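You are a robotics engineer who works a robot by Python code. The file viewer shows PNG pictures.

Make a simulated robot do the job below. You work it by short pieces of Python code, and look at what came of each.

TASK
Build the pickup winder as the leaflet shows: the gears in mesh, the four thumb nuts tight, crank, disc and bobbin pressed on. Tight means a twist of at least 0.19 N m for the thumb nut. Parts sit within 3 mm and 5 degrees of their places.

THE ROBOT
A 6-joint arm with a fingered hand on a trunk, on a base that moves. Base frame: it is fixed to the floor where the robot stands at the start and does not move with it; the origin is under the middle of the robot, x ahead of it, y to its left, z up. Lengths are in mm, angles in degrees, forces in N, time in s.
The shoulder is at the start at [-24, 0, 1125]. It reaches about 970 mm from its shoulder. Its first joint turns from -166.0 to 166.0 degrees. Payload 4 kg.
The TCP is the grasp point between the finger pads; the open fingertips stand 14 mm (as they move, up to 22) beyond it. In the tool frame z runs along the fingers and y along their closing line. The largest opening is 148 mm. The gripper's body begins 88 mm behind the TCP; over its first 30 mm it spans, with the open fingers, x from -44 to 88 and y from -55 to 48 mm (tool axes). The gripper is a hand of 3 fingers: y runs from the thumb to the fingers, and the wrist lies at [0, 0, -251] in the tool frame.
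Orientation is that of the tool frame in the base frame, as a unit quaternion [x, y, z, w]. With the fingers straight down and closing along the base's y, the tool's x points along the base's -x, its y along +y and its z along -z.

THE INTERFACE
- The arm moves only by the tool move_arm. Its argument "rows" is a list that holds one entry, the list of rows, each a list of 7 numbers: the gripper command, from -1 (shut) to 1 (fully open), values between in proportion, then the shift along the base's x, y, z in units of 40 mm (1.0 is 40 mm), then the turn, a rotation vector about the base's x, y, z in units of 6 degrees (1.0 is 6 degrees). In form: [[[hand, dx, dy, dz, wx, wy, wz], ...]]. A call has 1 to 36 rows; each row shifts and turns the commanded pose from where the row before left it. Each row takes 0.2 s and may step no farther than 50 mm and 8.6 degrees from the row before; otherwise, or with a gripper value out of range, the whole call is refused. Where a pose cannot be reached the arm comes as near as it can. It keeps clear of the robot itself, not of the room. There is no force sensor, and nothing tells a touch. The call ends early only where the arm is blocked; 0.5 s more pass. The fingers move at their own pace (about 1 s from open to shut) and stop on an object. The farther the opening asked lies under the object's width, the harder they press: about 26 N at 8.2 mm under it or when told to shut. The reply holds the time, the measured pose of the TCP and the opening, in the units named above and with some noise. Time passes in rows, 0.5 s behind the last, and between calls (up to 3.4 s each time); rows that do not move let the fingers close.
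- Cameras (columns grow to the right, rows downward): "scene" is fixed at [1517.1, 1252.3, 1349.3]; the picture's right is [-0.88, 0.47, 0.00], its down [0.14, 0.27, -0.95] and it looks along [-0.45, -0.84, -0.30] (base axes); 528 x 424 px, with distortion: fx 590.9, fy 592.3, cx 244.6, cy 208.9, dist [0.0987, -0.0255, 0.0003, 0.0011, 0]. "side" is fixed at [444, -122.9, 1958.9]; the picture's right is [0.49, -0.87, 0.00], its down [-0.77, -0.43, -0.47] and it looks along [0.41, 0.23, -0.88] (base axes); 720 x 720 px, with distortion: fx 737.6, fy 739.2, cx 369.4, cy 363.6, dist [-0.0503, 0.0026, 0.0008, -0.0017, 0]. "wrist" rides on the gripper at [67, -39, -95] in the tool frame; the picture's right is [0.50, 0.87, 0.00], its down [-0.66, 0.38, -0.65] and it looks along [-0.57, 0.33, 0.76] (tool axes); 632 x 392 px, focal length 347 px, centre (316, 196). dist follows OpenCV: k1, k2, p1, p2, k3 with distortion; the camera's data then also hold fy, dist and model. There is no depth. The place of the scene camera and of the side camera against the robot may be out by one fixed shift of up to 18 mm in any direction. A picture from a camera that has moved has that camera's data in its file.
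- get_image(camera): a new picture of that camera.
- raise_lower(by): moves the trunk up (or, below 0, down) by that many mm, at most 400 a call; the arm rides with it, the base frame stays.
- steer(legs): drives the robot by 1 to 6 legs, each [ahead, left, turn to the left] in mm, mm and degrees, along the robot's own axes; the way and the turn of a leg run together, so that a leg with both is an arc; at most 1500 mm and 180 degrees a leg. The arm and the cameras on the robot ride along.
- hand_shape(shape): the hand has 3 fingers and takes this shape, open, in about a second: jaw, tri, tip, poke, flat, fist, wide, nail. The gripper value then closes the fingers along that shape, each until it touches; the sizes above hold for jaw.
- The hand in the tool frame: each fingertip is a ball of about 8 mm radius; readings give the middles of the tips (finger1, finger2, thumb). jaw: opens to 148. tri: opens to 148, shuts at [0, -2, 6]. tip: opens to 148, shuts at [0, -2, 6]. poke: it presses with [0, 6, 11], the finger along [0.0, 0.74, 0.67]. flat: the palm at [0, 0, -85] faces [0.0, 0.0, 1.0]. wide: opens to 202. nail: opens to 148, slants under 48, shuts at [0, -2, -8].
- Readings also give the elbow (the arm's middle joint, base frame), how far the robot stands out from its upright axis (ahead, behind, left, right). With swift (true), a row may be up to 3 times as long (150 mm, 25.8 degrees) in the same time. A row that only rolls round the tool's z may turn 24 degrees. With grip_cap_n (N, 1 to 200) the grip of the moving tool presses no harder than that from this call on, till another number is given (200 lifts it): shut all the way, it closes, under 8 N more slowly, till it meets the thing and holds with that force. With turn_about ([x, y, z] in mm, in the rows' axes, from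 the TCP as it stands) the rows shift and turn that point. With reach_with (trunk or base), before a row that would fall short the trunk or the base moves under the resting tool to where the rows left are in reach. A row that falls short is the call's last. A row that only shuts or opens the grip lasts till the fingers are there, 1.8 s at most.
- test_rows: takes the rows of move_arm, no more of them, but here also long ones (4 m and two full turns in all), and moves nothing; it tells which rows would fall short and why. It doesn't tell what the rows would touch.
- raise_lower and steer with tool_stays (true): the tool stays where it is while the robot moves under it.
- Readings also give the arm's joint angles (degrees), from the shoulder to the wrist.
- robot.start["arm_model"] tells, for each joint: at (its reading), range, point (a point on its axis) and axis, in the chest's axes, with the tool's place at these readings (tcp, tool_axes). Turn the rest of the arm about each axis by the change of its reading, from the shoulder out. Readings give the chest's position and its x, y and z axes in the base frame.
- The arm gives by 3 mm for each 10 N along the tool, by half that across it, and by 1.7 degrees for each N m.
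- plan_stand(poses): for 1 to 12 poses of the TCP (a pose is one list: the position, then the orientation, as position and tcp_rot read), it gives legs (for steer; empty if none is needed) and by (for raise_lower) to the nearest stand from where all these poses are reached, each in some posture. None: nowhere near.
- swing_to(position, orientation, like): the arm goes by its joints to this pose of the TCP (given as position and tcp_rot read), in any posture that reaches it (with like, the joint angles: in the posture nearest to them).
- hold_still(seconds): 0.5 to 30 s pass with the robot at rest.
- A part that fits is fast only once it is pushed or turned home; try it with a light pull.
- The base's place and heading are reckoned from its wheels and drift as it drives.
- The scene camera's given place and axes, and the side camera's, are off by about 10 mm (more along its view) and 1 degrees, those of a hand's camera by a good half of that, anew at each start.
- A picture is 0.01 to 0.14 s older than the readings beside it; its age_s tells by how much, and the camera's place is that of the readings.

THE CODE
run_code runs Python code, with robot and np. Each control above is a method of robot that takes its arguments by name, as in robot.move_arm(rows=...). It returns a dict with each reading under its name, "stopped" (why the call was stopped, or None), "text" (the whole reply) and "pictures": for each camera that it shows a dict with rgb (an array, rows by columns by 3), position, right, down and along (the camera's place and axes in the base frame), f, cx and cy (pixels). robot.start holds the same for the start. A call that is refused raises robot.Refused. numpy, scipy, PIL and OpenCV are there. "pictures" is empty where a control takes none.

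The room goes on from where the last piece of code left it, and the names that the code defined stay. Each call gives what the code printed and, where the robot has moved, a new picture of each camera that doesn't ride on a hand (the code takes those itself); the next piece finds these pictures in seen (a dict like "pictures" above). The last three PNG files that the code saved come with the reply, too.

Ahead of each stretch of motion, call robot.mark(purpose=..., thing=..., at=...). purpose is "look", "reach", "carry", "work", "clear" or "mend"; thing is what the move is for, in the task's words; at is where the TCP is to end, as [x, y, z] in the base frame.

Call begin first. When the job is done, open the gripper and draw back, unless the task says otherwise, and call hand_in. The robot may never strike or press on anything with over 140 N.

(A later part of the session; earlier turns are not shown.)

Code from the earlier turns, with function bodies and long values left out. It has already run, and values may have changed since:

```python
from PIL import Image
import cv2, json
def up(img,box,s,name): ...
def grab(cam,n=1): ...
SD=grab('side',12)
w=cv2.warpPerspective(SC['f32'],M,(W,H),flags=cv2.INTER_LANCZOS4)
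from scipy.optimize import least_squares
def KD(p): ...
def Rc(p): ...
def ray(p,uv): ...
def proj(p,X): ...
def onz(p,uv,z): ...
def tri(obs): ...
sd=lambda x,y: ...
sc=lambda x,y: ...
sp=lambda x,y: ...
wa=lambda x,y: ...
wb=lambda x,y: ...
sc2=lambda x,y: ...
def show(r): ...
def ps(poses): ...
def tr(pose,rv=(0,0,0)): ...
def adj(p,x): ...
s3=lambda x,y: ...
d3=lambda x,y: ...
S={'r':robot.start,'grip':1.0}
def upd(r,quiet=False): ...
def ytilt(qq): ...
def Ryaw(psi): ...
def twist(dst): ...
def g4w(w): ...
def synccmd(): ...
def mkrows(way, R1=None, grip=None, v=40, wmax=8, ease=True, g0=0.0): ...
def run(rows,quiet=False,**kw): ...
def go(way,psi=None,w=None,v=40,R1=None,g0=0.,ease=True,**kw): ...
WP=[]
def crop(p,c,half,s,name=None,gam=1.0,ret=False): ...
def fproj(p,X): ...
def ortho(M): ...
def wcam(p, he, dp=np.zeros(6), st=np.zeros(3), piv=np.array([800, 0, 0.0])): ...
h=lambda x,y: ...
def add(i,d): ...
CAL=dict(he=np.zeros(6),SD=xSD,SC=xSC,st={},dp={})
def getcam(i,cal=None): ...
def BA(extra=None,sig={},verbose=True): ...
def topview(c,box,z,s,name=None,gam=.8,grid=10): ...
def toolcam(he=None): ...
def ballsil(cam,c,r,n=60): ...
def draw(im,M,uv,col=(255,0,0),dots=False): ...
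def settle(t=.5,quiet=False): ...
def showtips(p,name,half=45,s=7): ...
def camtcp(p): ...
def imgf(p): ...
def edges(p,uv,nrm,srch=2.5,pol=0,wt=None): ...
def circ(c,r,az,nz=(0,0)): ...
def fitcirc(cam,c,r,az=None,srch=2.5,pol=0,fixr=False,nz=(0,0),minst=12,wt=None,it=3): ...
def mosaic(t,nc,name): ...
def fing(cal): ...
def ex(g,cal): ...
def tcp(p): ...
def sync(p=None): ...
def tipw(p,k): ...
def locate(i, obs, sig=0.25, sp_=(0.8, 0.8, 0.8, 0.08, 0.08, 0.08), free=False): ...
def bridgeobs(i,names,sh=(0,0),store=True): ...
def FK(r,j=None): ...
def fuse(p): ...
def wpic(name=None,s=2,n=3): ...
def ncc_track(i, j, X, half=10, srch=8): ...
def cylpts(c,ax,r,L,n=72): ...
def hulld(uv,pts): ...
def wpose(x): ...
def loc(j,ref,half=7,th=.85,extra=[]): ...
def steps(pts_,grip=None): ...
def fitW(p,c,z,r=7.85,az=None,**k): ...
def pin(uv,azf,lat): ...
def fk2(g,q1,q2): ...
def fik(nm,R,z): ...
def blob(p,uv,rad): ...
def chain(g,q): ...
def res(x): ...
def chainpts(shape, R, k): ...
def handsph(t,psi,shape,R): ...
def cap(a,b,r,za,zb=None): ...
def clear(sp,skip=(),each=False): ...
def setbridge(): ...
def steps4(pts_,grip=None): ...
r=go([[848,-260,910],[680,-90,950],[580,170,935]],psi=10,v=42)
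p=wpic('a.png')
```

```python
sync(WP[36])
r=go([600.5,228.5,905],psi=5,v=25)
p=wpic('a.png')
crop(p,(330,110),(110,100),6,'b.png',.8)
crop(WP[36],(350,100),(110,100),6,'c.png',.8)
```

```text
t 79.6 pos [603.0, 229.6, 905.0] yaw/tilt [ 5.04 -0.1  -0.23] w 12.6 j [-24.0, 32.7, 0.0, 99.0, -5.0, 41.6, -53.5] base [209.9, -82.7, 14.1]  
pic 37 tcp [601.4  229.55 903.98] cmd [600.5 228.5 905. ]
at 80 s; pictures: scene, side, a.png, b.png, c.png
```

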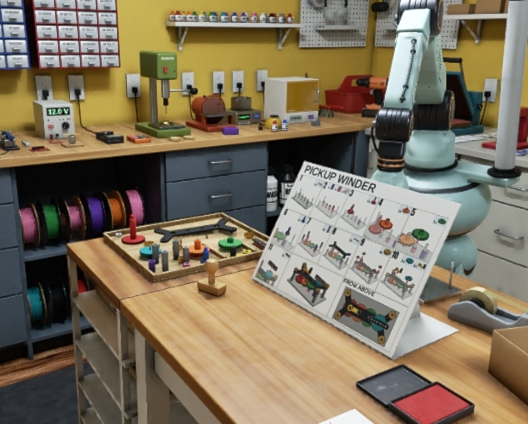

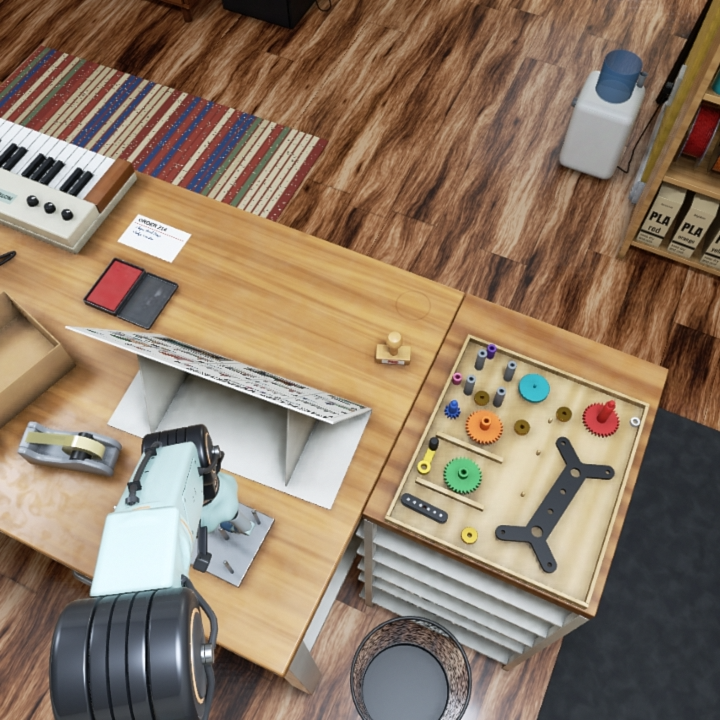

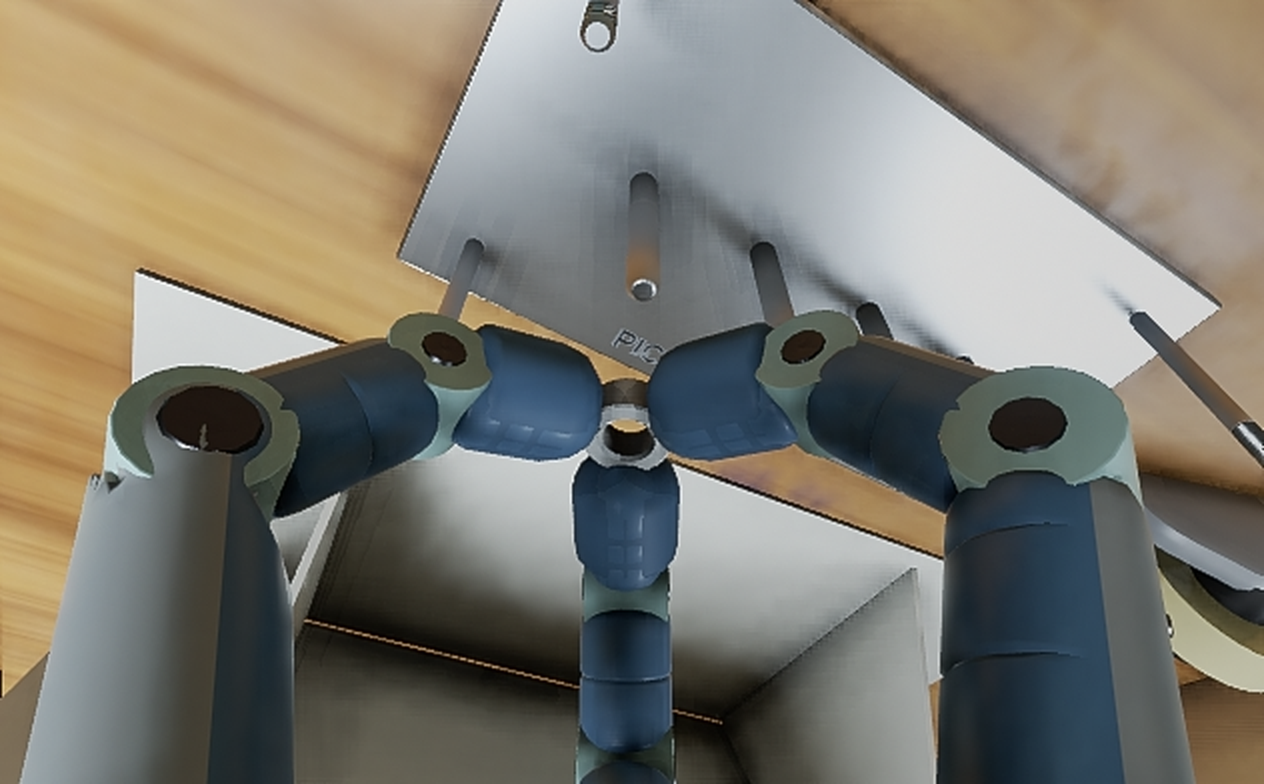

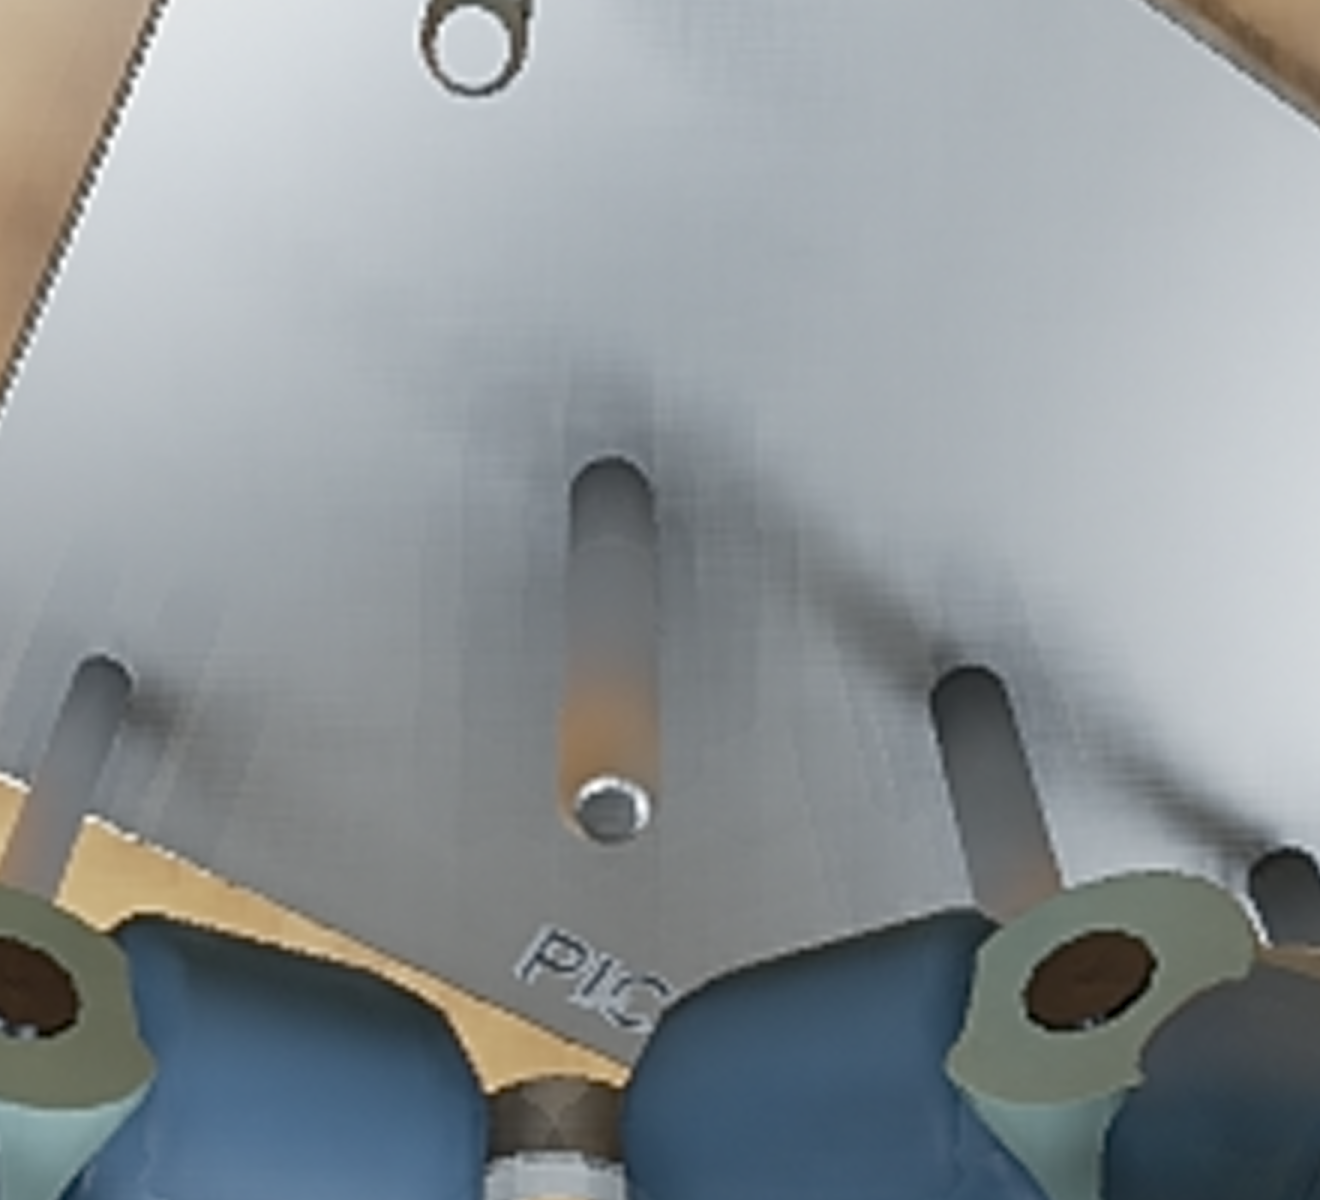

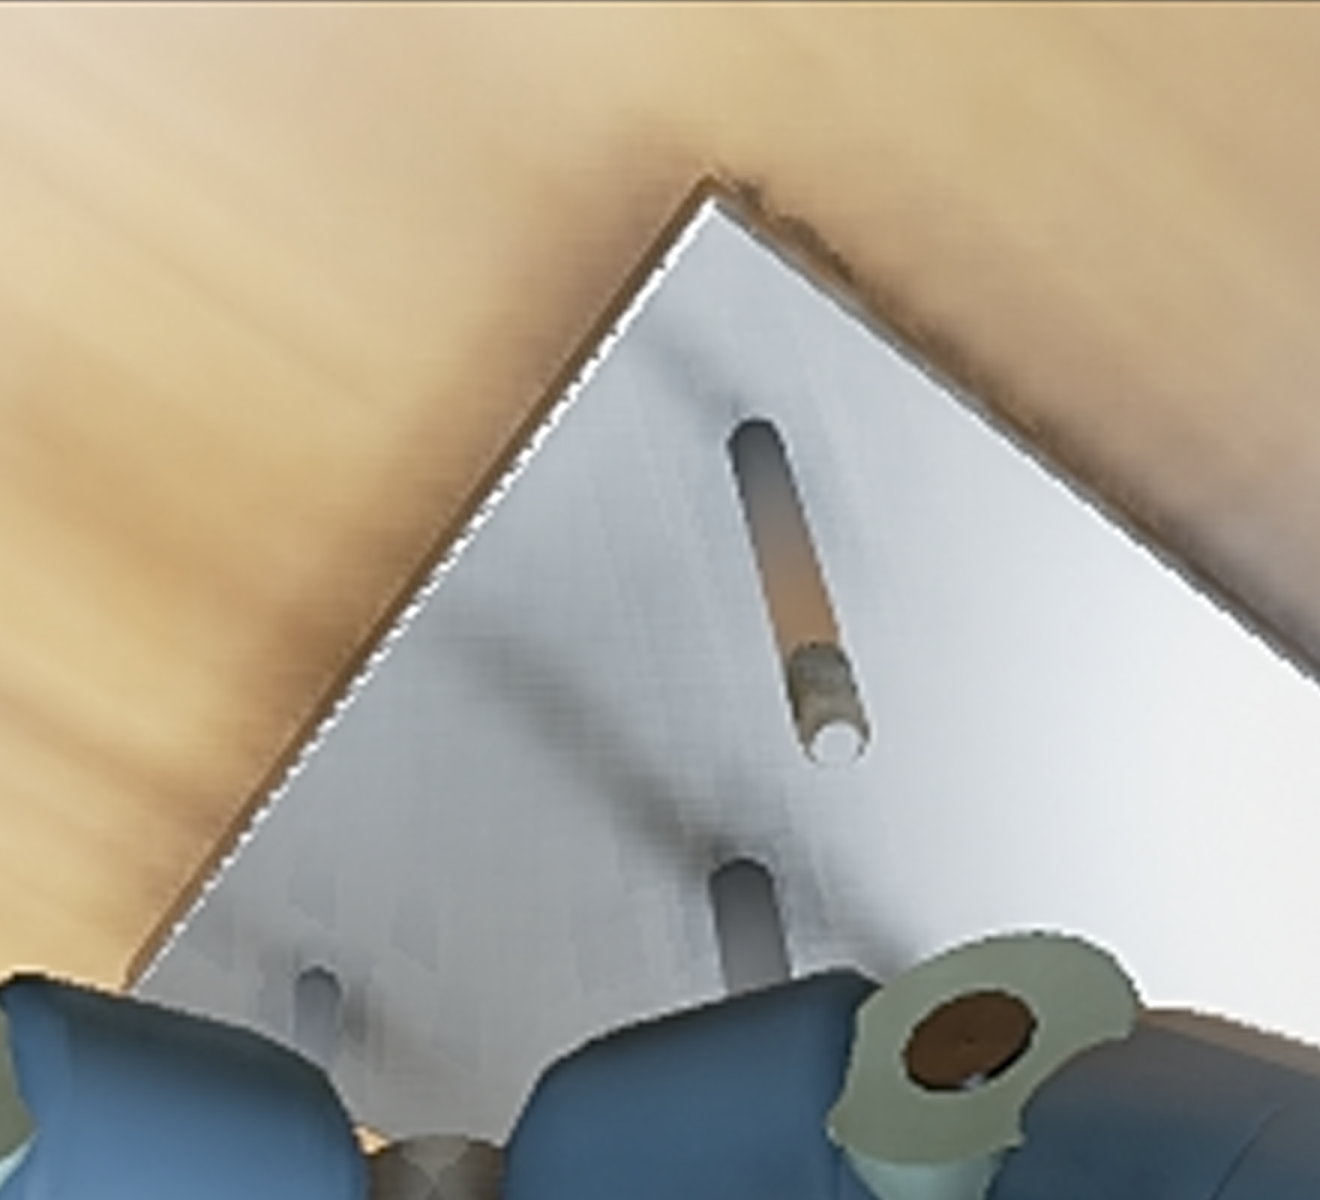

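```python
print(tri([(getcam(36),h(759,247)),(getcam(37),h(598,34))]),tri([(getcam(36),h(1146,406)),(getcam(37),h(1221,305))]),tri([(getcam(36),h(718,65)),(getcam('SD'),sp(890,880))]))
def fingermask(p,mg=3.5):
    if 'r' not in p: return np.zeros(p['rgb'].shape[:2],bool)
    if 'mask' in p: return p['mask']
    tc=toolcam(); m=np.zeros((392,632),np.uint8); ft=np.array(p['r']['fingertips'])
    for k,az in enumerate((30,150,-90)):
        R=np.hypot(*ft[k,:2]); s=chainpts('nail' if ft[k,2]<-2 else 'jaw',R,k); a=np.radians(az); prev=None
        for r_,z,rad in s:
            c=np.array([r_*np.cos(a),r_*np.sin(a),z])
            if (c-tc['position'])@tc['along']<rad+mg+6: continue
            u=fproj(tc,ballsil(tc,c,rad+mg,24)); pp=u if prev is None else np.vstack([u,prev]); prev=u
            cv2.fillConvexPoly(m,cv2.convexHull(np.clip(pp,-3000,3000).astype(np.int32)),1)
    p['mask']=m>0; return p['mask']
# plate frame: u along the axle row (toward +y), v toward the leaflet (+x)
PM=dict(x=595.5,y=291.5,th=4.2,z=812.5,a=116.5,b=58,u0=-63,u1=-21,u2=21,u3=63,ra=4,h0=56,h1=56,h2=56,h3=56,su=98,sv=42.6,rs=3,hs=64.5)
def pw(m,u,v,z=0):
    t=np.radians(m['th']); u,v,z=np.broadcast_arrays(np.array(u,float),np.array(v,float),np.array(z,float))
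    return np.stack([m['x']+v*np.cos(t)-u*np.sin(t),m['y']+v*np.sin(t)+u*np.cos(t),m['z']+z],-1)
def seg(a,b,n):
    t=np.linspace(0,1,n)[:,None]; a=np.array(a,float); b=np.array(b,float); X=a+(b-a)*t; return X,X+(b-a)/np.linalg.norm(b-a)*.1
def arc(c,r,az): return circ(c,r,az),circ(c,r,az+1)
def camaz(cam,c): d=cam['position'][:2]-c[:2]; return np.degrees(np.arctan2(d[1],d[0])),np.linalg.norm(d)
def cylsides(cam,c,r,z0,z1,n=12):
    az,d=camaz(cam,c); o=np.degrees(np.arccos(min(r/d,1))); out=[]
    for sg in(1,-1):
        q=circ(c,r,np.array(az+sg*o)); out.append(seg([q[0],q[1],z0],[q[0],q[1],z1],n))
    return np.vstack([o[0] for o in out]),np.vstack([o[1] for o in out])
STUD={'NR':(-1,-1),'FR':(-1,1),'NL':(1,-1),'FL':(1,1)}
def platefeat(m,cam,names):
    F={}; a,b=m['a'],m['b']
    for n in names:
        if n[0]=='e':
            e={'eN':((-a+3,-b),(a-3,-b)),'eF':((-a+3,b),(a-3,b)),'eR':((-a,-b+3),(-a,b-3)),'eL':((a,-b+3),(a,b-3))}[n]; F[n]=seg(pw(m,*e[0]),pw(m,*e[1]),50 if n in('eN','eF') else 30); continue
        if n[0]=='a': k=n[1]; c=pw(m,m['u'+k],0); r=m['ra']; H=m['h'+k]; rt_=2.7
        else: sg=STUD[n[1:3]]; c=pw(m,sg[0]*m['su'],sg[1]*m['sv']); r=m['rs']; H=m['hs']; rt_=2.15
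        az,_=camaz(cam,c)
        if n[-1]=='s': F[n]=cylsides(cam,c,r,c[2]+2,c[2]+H-3,14)
        if n[-1]=='b': F[n]=arc(c,r,az+np.linspace(-70,70,10))
        if n[-1]=='t': F[n]=arc(c+[0,0,H],rt_,np.arange(0,360,24.))
    return F
def getedges(cam,F,srch,minst=7,mask=None):
    out={}
    for n,(X,X2) in F.items():
        uv=fproj(cam,X); tg=fproj(cam,X2)-uv; nn=np.stack([tg[:,1],-tg[:,0]],1); nn/=np.linalg.norm(nn,axis=1)[:,None]+1e-12
        Hh,Ww=cam['rgb'].shape[:2]; ok=(uv[:,0]>3)&(uv[:,0]<Ww-4)&(uv[:,1]>3)&(uv[:,1]<Hh-4)&((X-cam['position'])@cam['along']>20)
        if mask is not None: ok[ok]&=~mask[np.round(uv[ok,1]).astype(int),np.round(uv[ok,0]).astype(int)]
        if ok.sum()==0: continue
        E,st=edges(cam,np.where(ok[:,None],uv,10),nn,srch); ok&=st>minst
        if ok.sum(): out[n]=(ok,E[ok],nn[ok])
    return out
def eres(cam,F,ED): return np.concatenate([np.sum((fproj(cam,F[n][0][ok])-E)*nn,1) for n,(ok,E,nn) in ED.items()]+[np.zeros(0)])
def camof(c,dp=None):
    if c=='SD':
        return adj(SD,CAL['SD']+(0 if dp is None else dp))
    p=WP[c]; imgf(p); return wcam(p,CAL['he'],CAL['dp'].get(c,np.zeros(6)) if dp is None else dp,CAL['st'].get(p['stand'],np.zeros(3)))
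def fitmodel(featf,m,free,views,srchs=(5,3,1.5),pri={},sp_=(.5,.5,.5,.06,.06,.06),esig=.6,store=True):
    # views: {cam id: feature names}; free: model keys; each view's own pose error is fitted too
    m=dict(m); m0=dict(m); ids=list(views); dps={c:(np.zeros(6) if c=='SD' else CAL['dp'].get(c,np.zeros(6))) for c in ids}; imgf(SD)
    for sr in srchs:
        ED={c:getedges(camof(c,dps[c]),featf(m,camof(c,dps[c]),views[c]),sr if c!='SD' else min(sr,2),mask=None if c=='SD' else fingermask(WP[c])) for c in ids}
        def un(x): mm=dict(m); mm.update(zip(free,x)); return mm,{c:x[len(free)+6*k:len(free)+6*k+6] for k,c in enumerate(ids)}
        def f(x):
            mm,d=un(x); r=[]
            for c in ids:
                cam=camof(c,d[c]); e=eres(cam,featf(mm,cam,views[c]),ED[c])/.35; r.append(np.sign(e)*np.sqrt(np.log1p(e*e))*.35/esig); r.append(d[c]/(np.array([3,3,3,.1,.1,.1]) if c=='SD' else np.array(sp_)))
            r.append([(mm[k]-m0[k])/pri.get(k,5.) for k in free]); return np.concatenate(r)
        s=least_squares(f,np.r_[[m[k] for k in free],np.concatenate([dps[c] for c in ids])],max_nfev=30); m,dps=un(s.x)
    for c in ids:
        cam=camof(c,dps[c]); e=eres(cam,featf(m,cam,views[c]),ED[c]); print(c,'n',len(e),'med %.2f'%np.median(np.abs(e)),'dp',dps[c])
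        if c!='SD' and store: CAL['dp'][c]=dps[c]
    return m,ED,dps
def showfit(featf,m,c,names,ED,name,cen=(316,196),half=(316,196),s=2.5,dp=None,gam=.8):
    cam=camof(c,dp); im,M=crop(cam,cen,half,s,gam=gam,ret=True)
    for n,(X,_) in featf(m,cam,names).items():
        for a in (fproj(cam,X)@M[:,:2].T+M[:,2]):
            if np.abs(a).max()<1e4: cv2.circle(im,(int(round(a[0])),int(round(a[1]))),2,(255,0,0),1)
    if ED:
        for n,(ok,E,nn) in ED.items(): draw(im,M,E,(0,255,0),True)
    if name: Image.fromarray(im).save(name)
    return im
ALLP=['eN','eF','eR','eL']+[f'a{k}{t}' for k in range(4) for t in 'sbt']+[f's{k}{t}' for k in STUD for t in 'sbt']
showfit(platefeat,PM,37,ALLP,None,'a.png'); showfit(platefeat,PM,36,ALLP,None,'b.png'); showfit(platefeat,PM,'SD',ALLP,None,'c.png',(193,522),(90,72),8);
```

```text
(array([558.42, 193.17, 874.38]), [0.1, 0.1]) (array([524.53, 407.44, 808.79]), [0.4, 0.4]) (array([546.41, 177.56, 788.74]), [0.5, 0.5])
at 80 s; pictures: a.png, b.png, c.png
```

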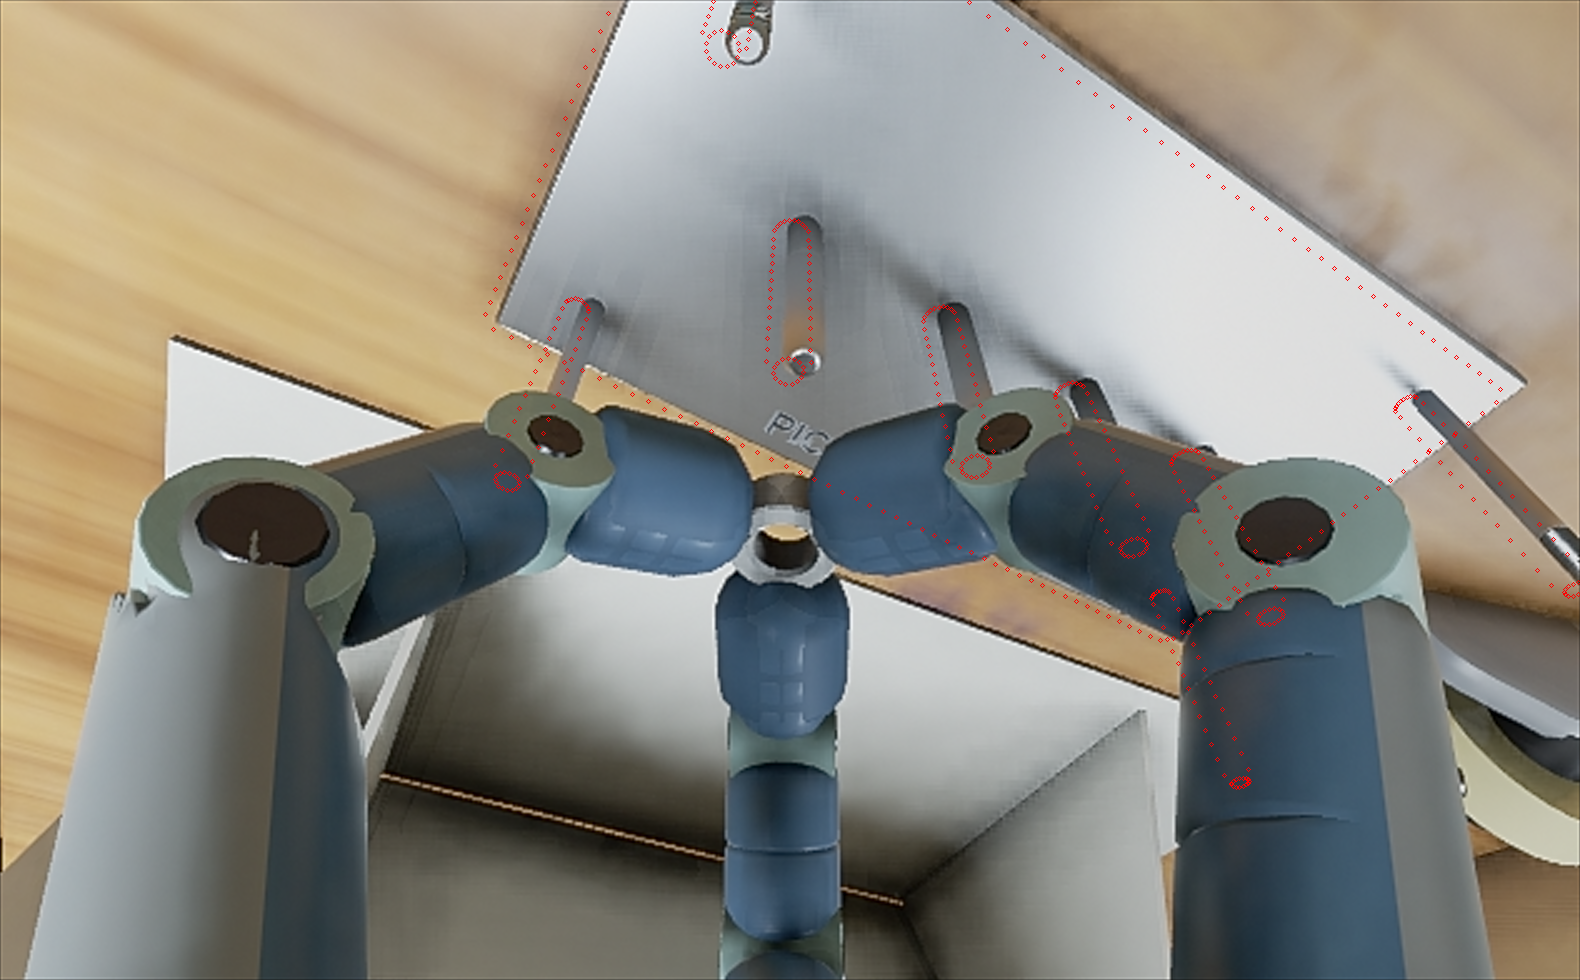

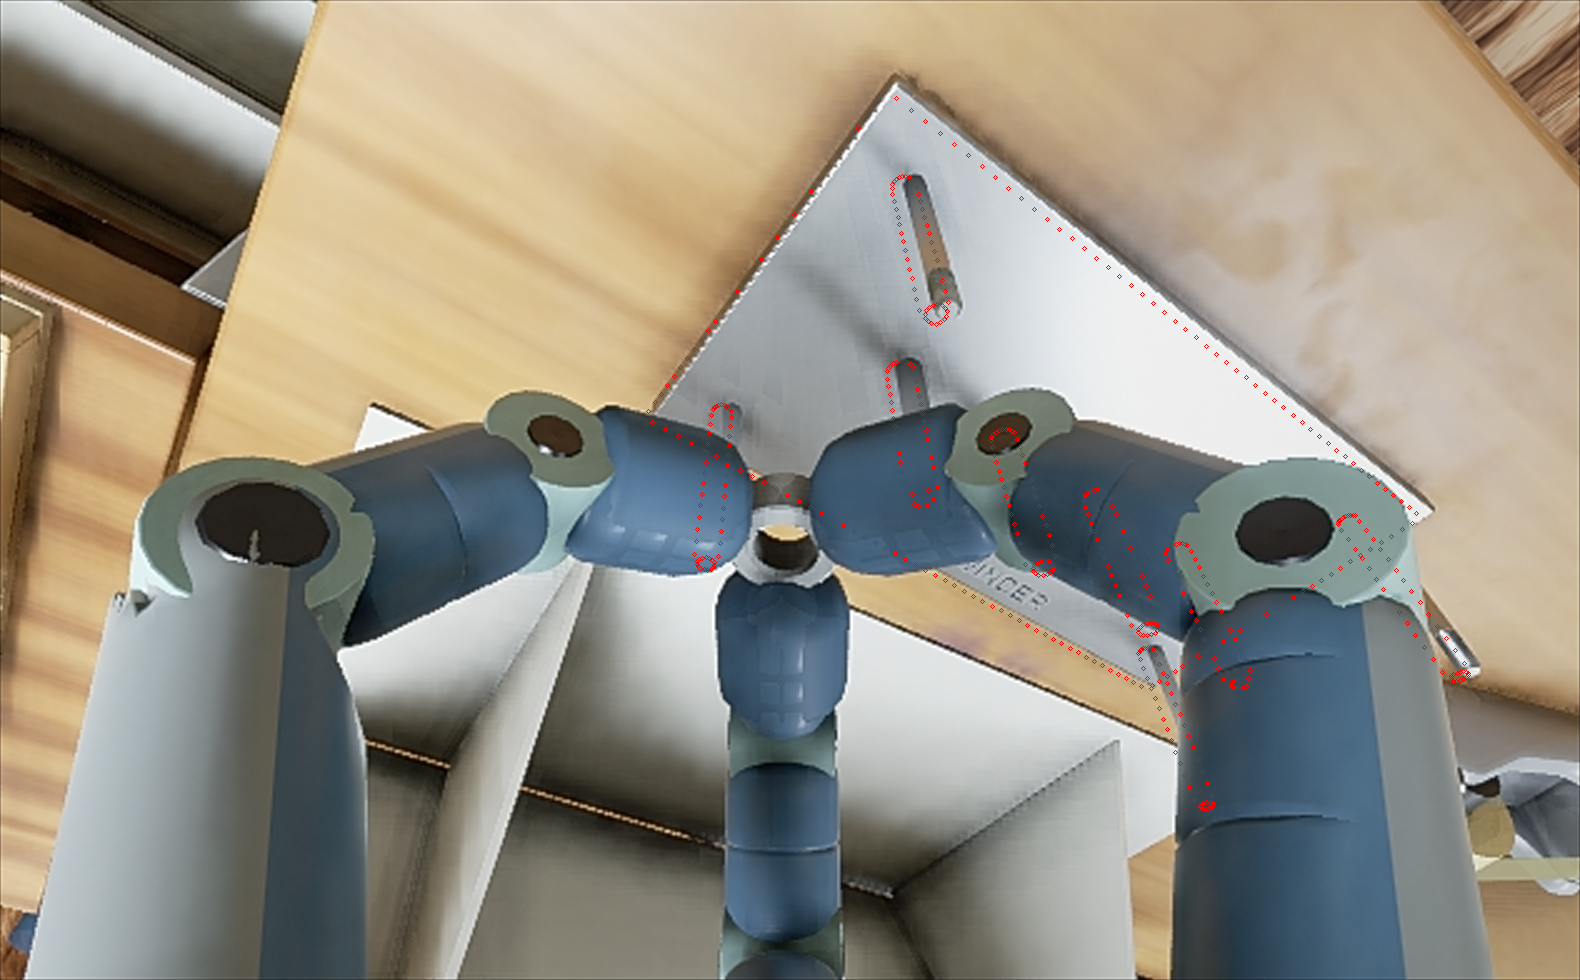

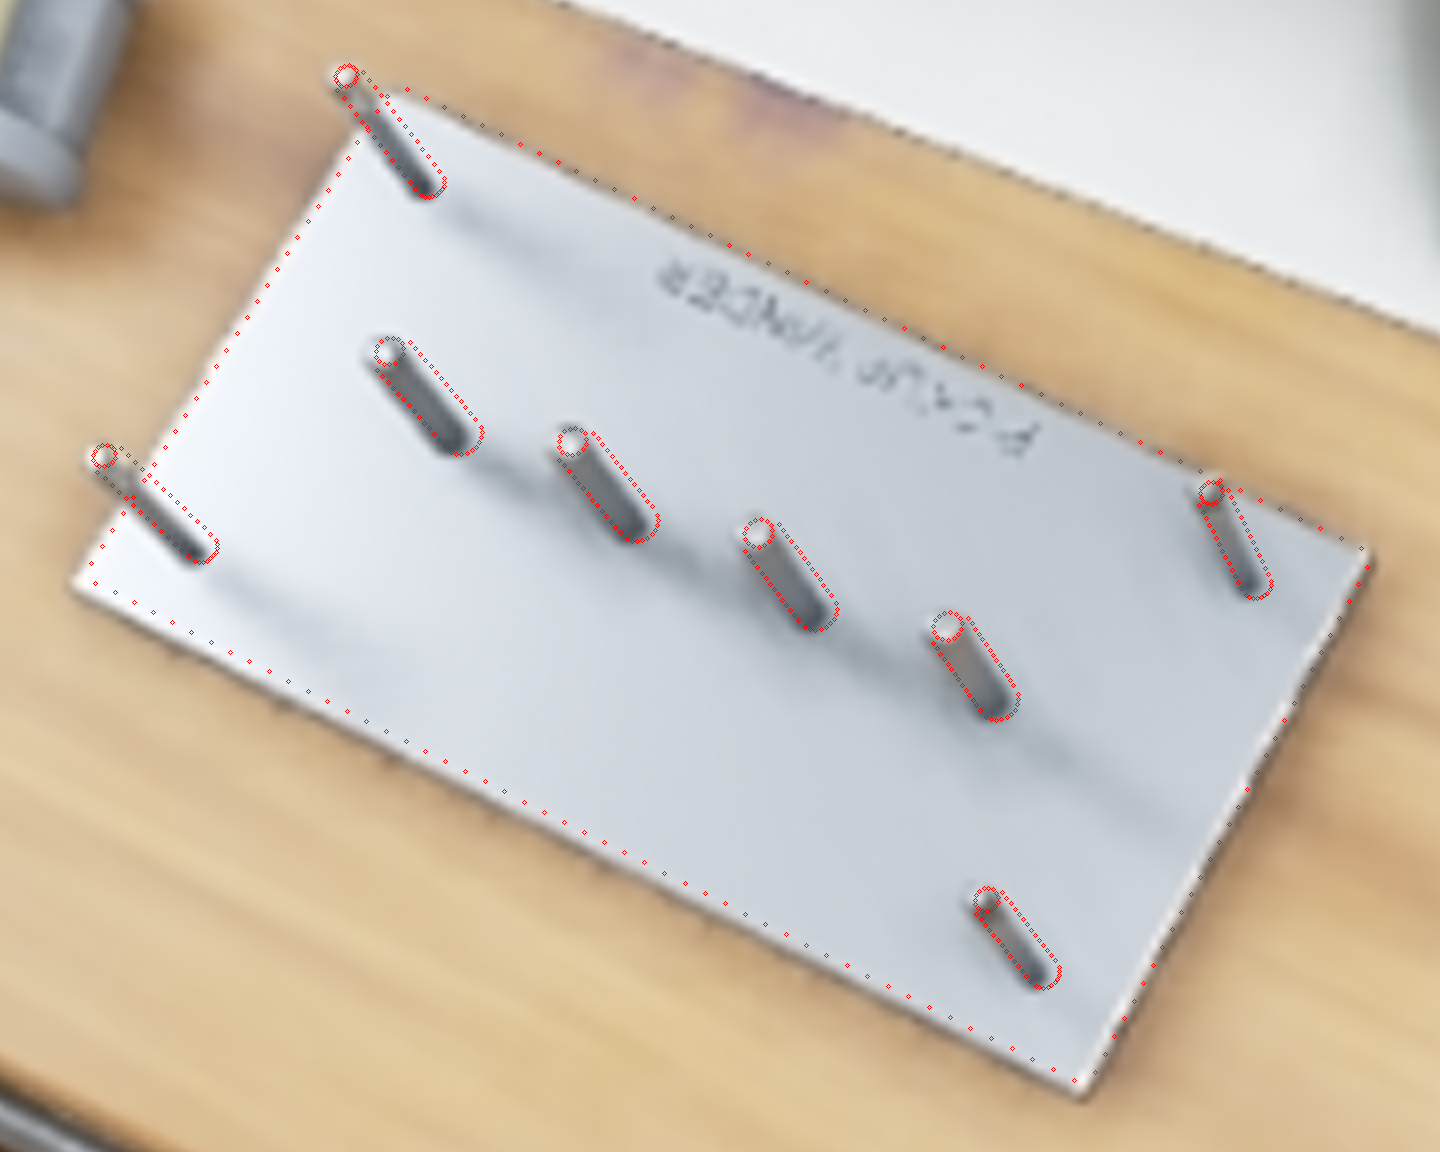

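```python
PM.update(x=593.8,y=294,z=810.5,a=117,b=59,hs=64)
m,ED,dps=fitmodel(platefeat,PM,['x','y','th','z','a','b','su','sv','hs','h0'],{36:ALLP,37:ALLP},srchs=(4,3))
m,ED,dps=fitmodel(platefeat,m,list(PM),{36:ALLP,37:ALLP,'SD':ALLP},srchs=(3,2,1.5),sp_=(.45,.45,.45,.06,.06,.06))
print({k:round(float(v),2) for k,v in m.items()})
showfit(platefeat,m,37,ALLP,ED[37],'a.png',(400,130),(232,130),3.5); showfit(platefeat,m,36,ALLP,ED[36],'b.png',(420,150),(200,150),4); showfit(platefeat,m,'SD',ALLP,ED['SD'],'c.png',(193,522),(90,72),8,dp=dps['SD']);
```

```text
36 n 152 med 0.17 dp [ 0.08  0.22 -0.04  0.02  0.01  0.03]
37 n 233 med 0.27 dp [-0.07 -0.21  0.03 -0.07 -0.01 -0.03]
36 n 148 med 0.14 dp [ 0.05  0.13  0.06  0.   -0.   -0.  ]
37 n 237 med 0.18 dp [ 0.01 -0.14 -0.05 -0.08 -0.03 -0.06]
SD n 558 med 0.21 dp [-2.96  0.11  0.1  -0.   -0.16  0.18]
{'x': 593.29, 'y': 293.98, 'th': 4.62, 'z': 810.29, 'a': 117.18, 'b': 58.67, 'u0': -63.59, 'u1': -21.33, 'u2': 21.21, 'u3': 63.76, 'ra': 3.85, 'h0': 56.06, 'h1': 57.54, 'h2': 57.19, 'h3': 58.98, 'su': 98.01, 'sv': 42.9, 'rs': 2.75, 'hs': 65.65}
at 80 s; pictures: a.png, b.png, c.png
```

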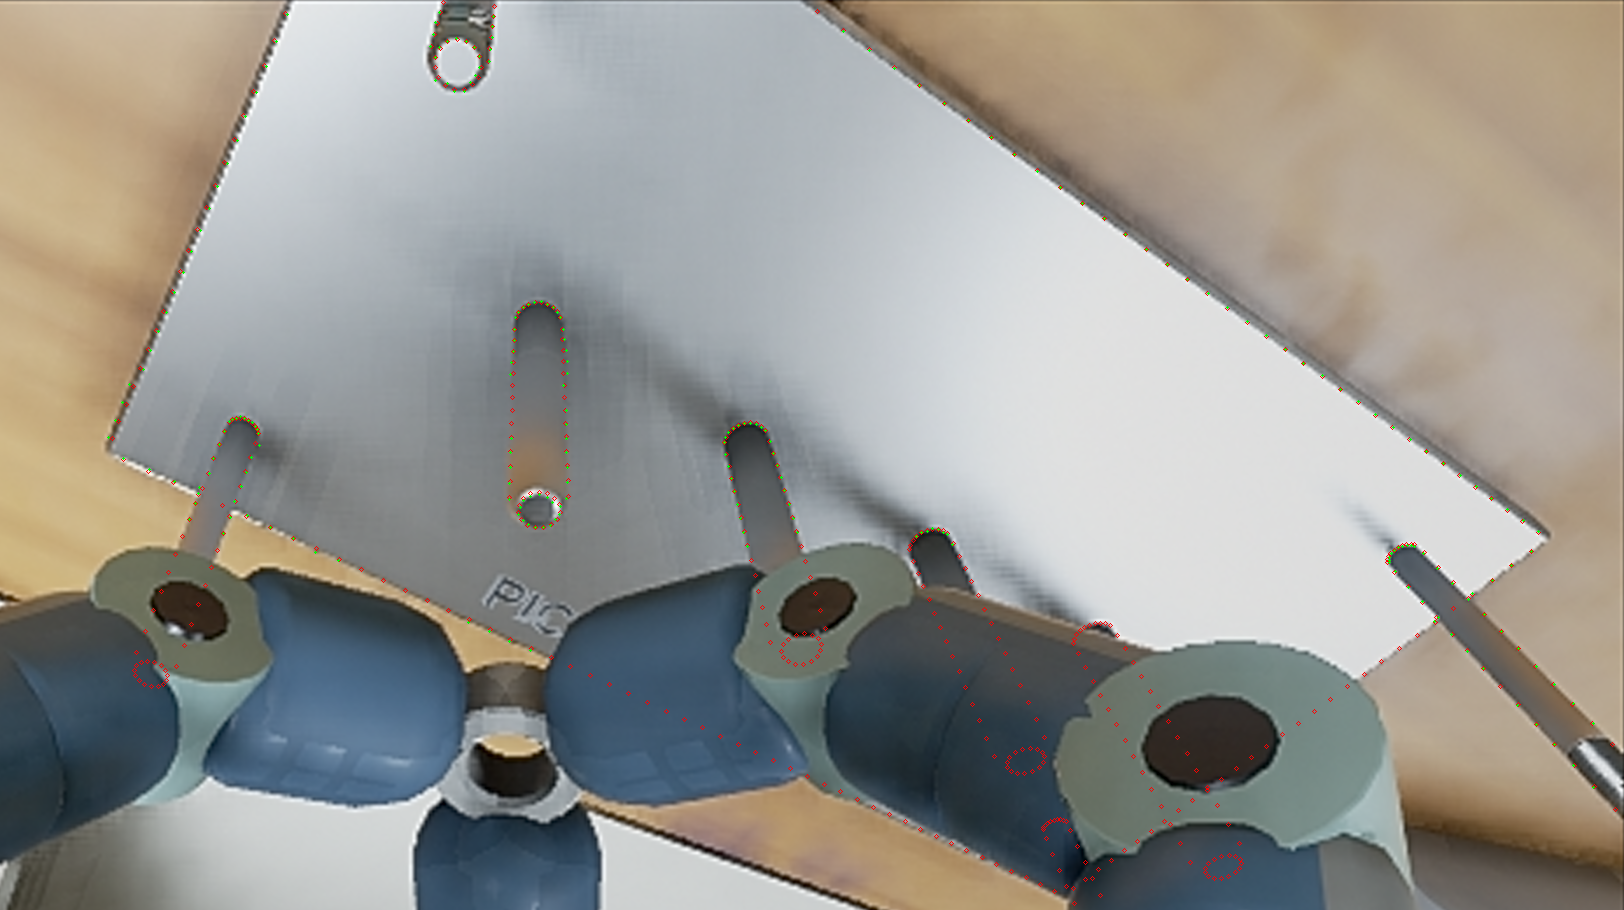

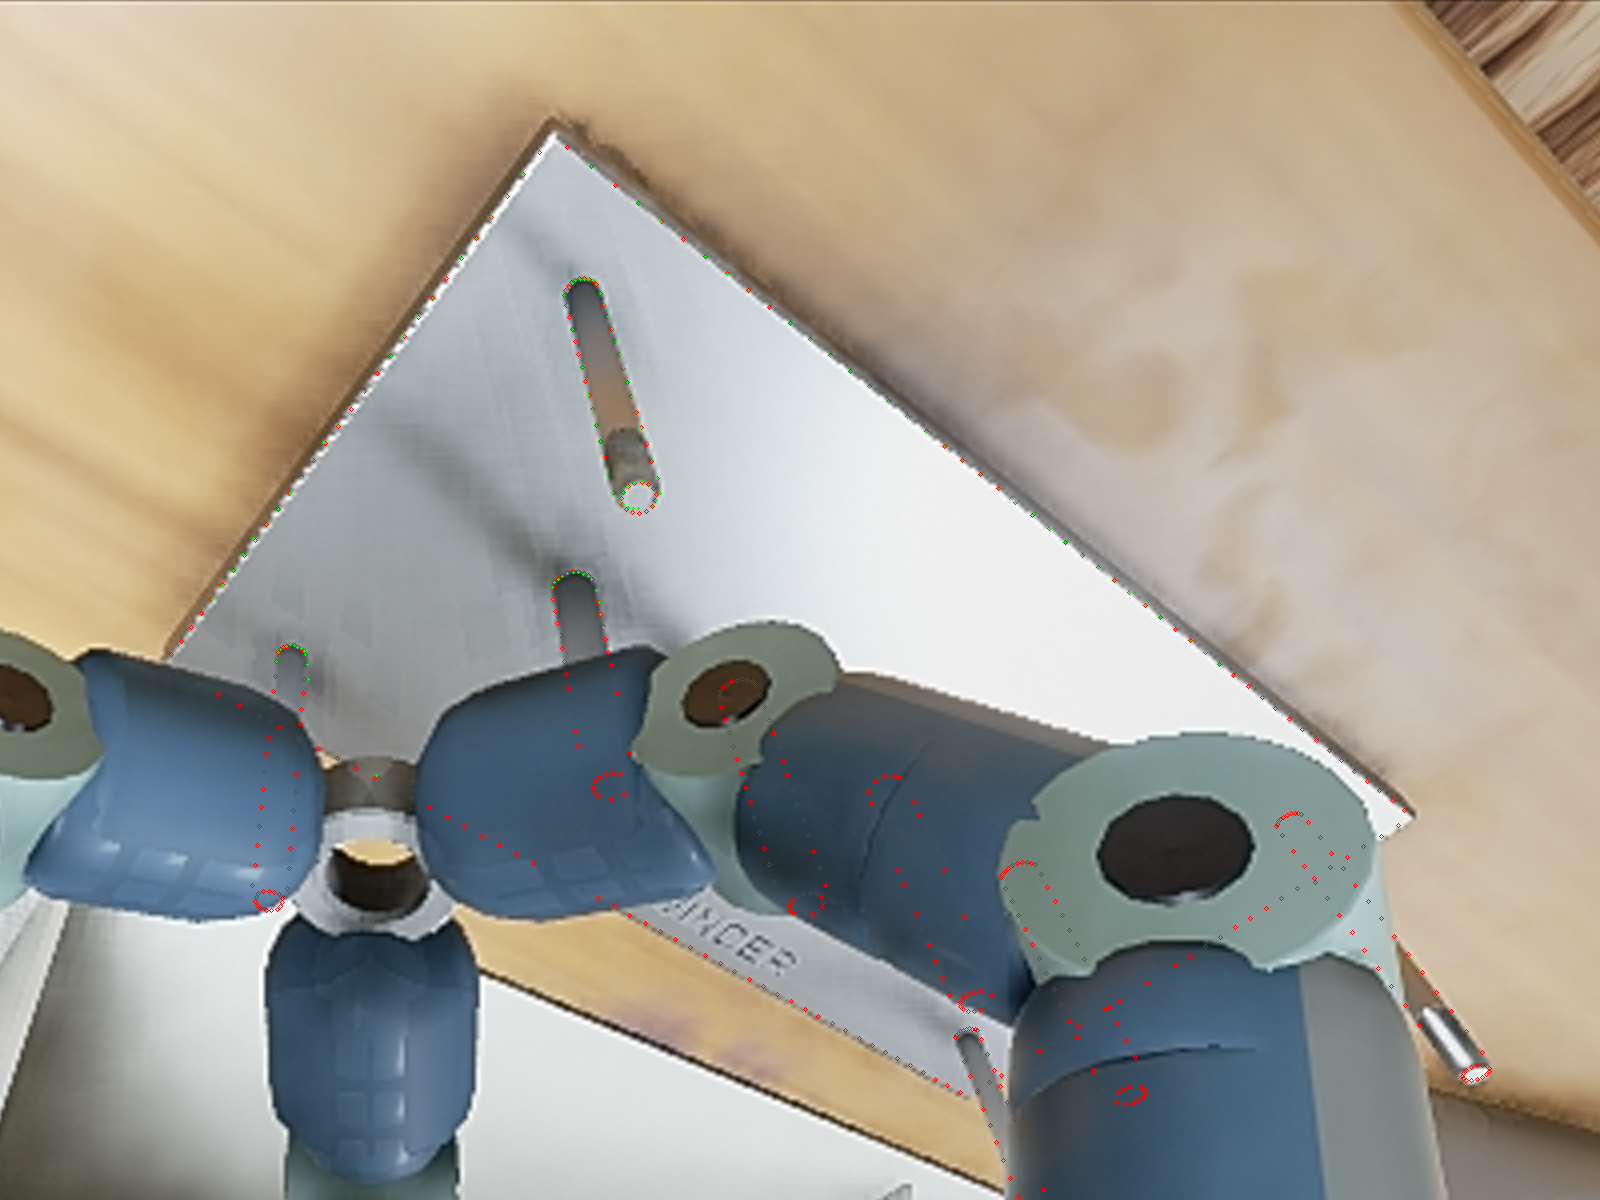

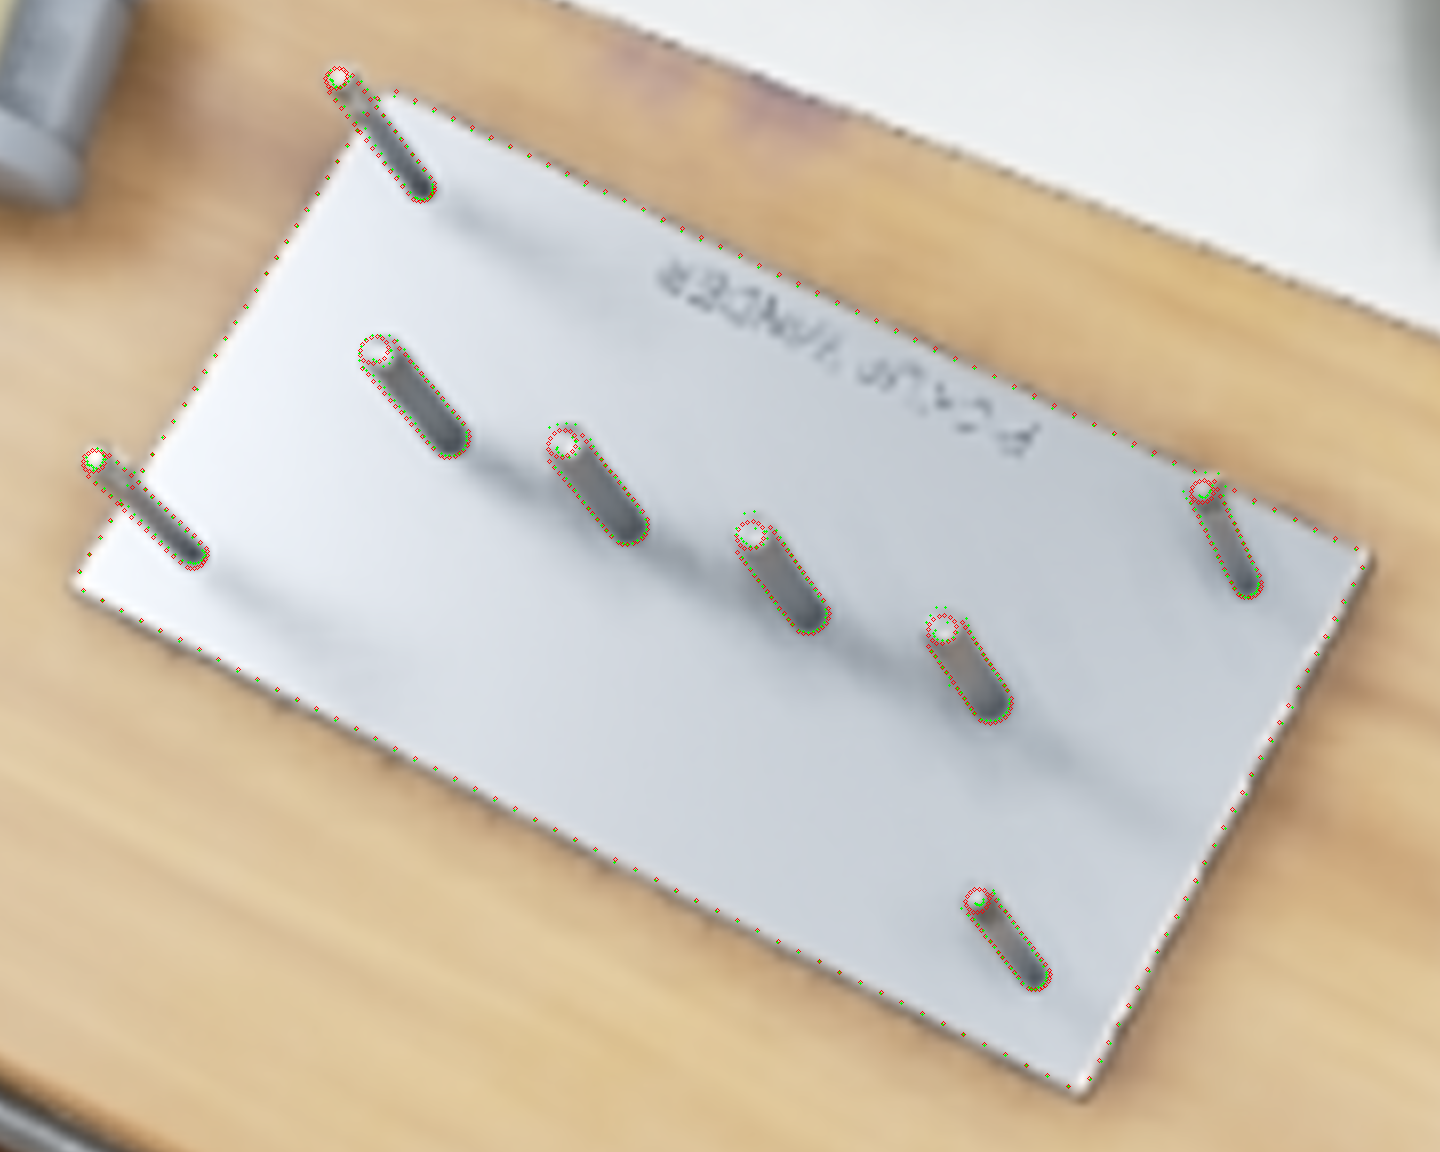

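```python
PM=m
g=np.clip((w[830:1180,950:1550]-60)*2.6,0,255).astype(np.uint8)
g2=np.clip((w[830:1180,350:950]-110)*2.6,0,255).astype(np.uint8)
Image.fromarray(np.hstack([g2,g])).resize((1800,525),Image.LANCZOS).save('a.png')
print(w[880:1170:8,1130:1360].mean((1,2)).round(0))
g3=np.clip((w[130:820,20:1560]-100)*2.2,0,255).astype(np.uint8); Image.fromarray(g3).save('b.png')
```

```text
[192. 130. 114. 117. 117. 117. 118. 118. 118. 109.  89.  79.  64.  37.  33.  40.  55.  61.  63.  54.  43.  36.  33.  55.  74.  82.  92. 110. 116. 115. 115.
 115. 114. 113. 106. 142. 185.]
at 80 s; pictures: a.png, b.png
```

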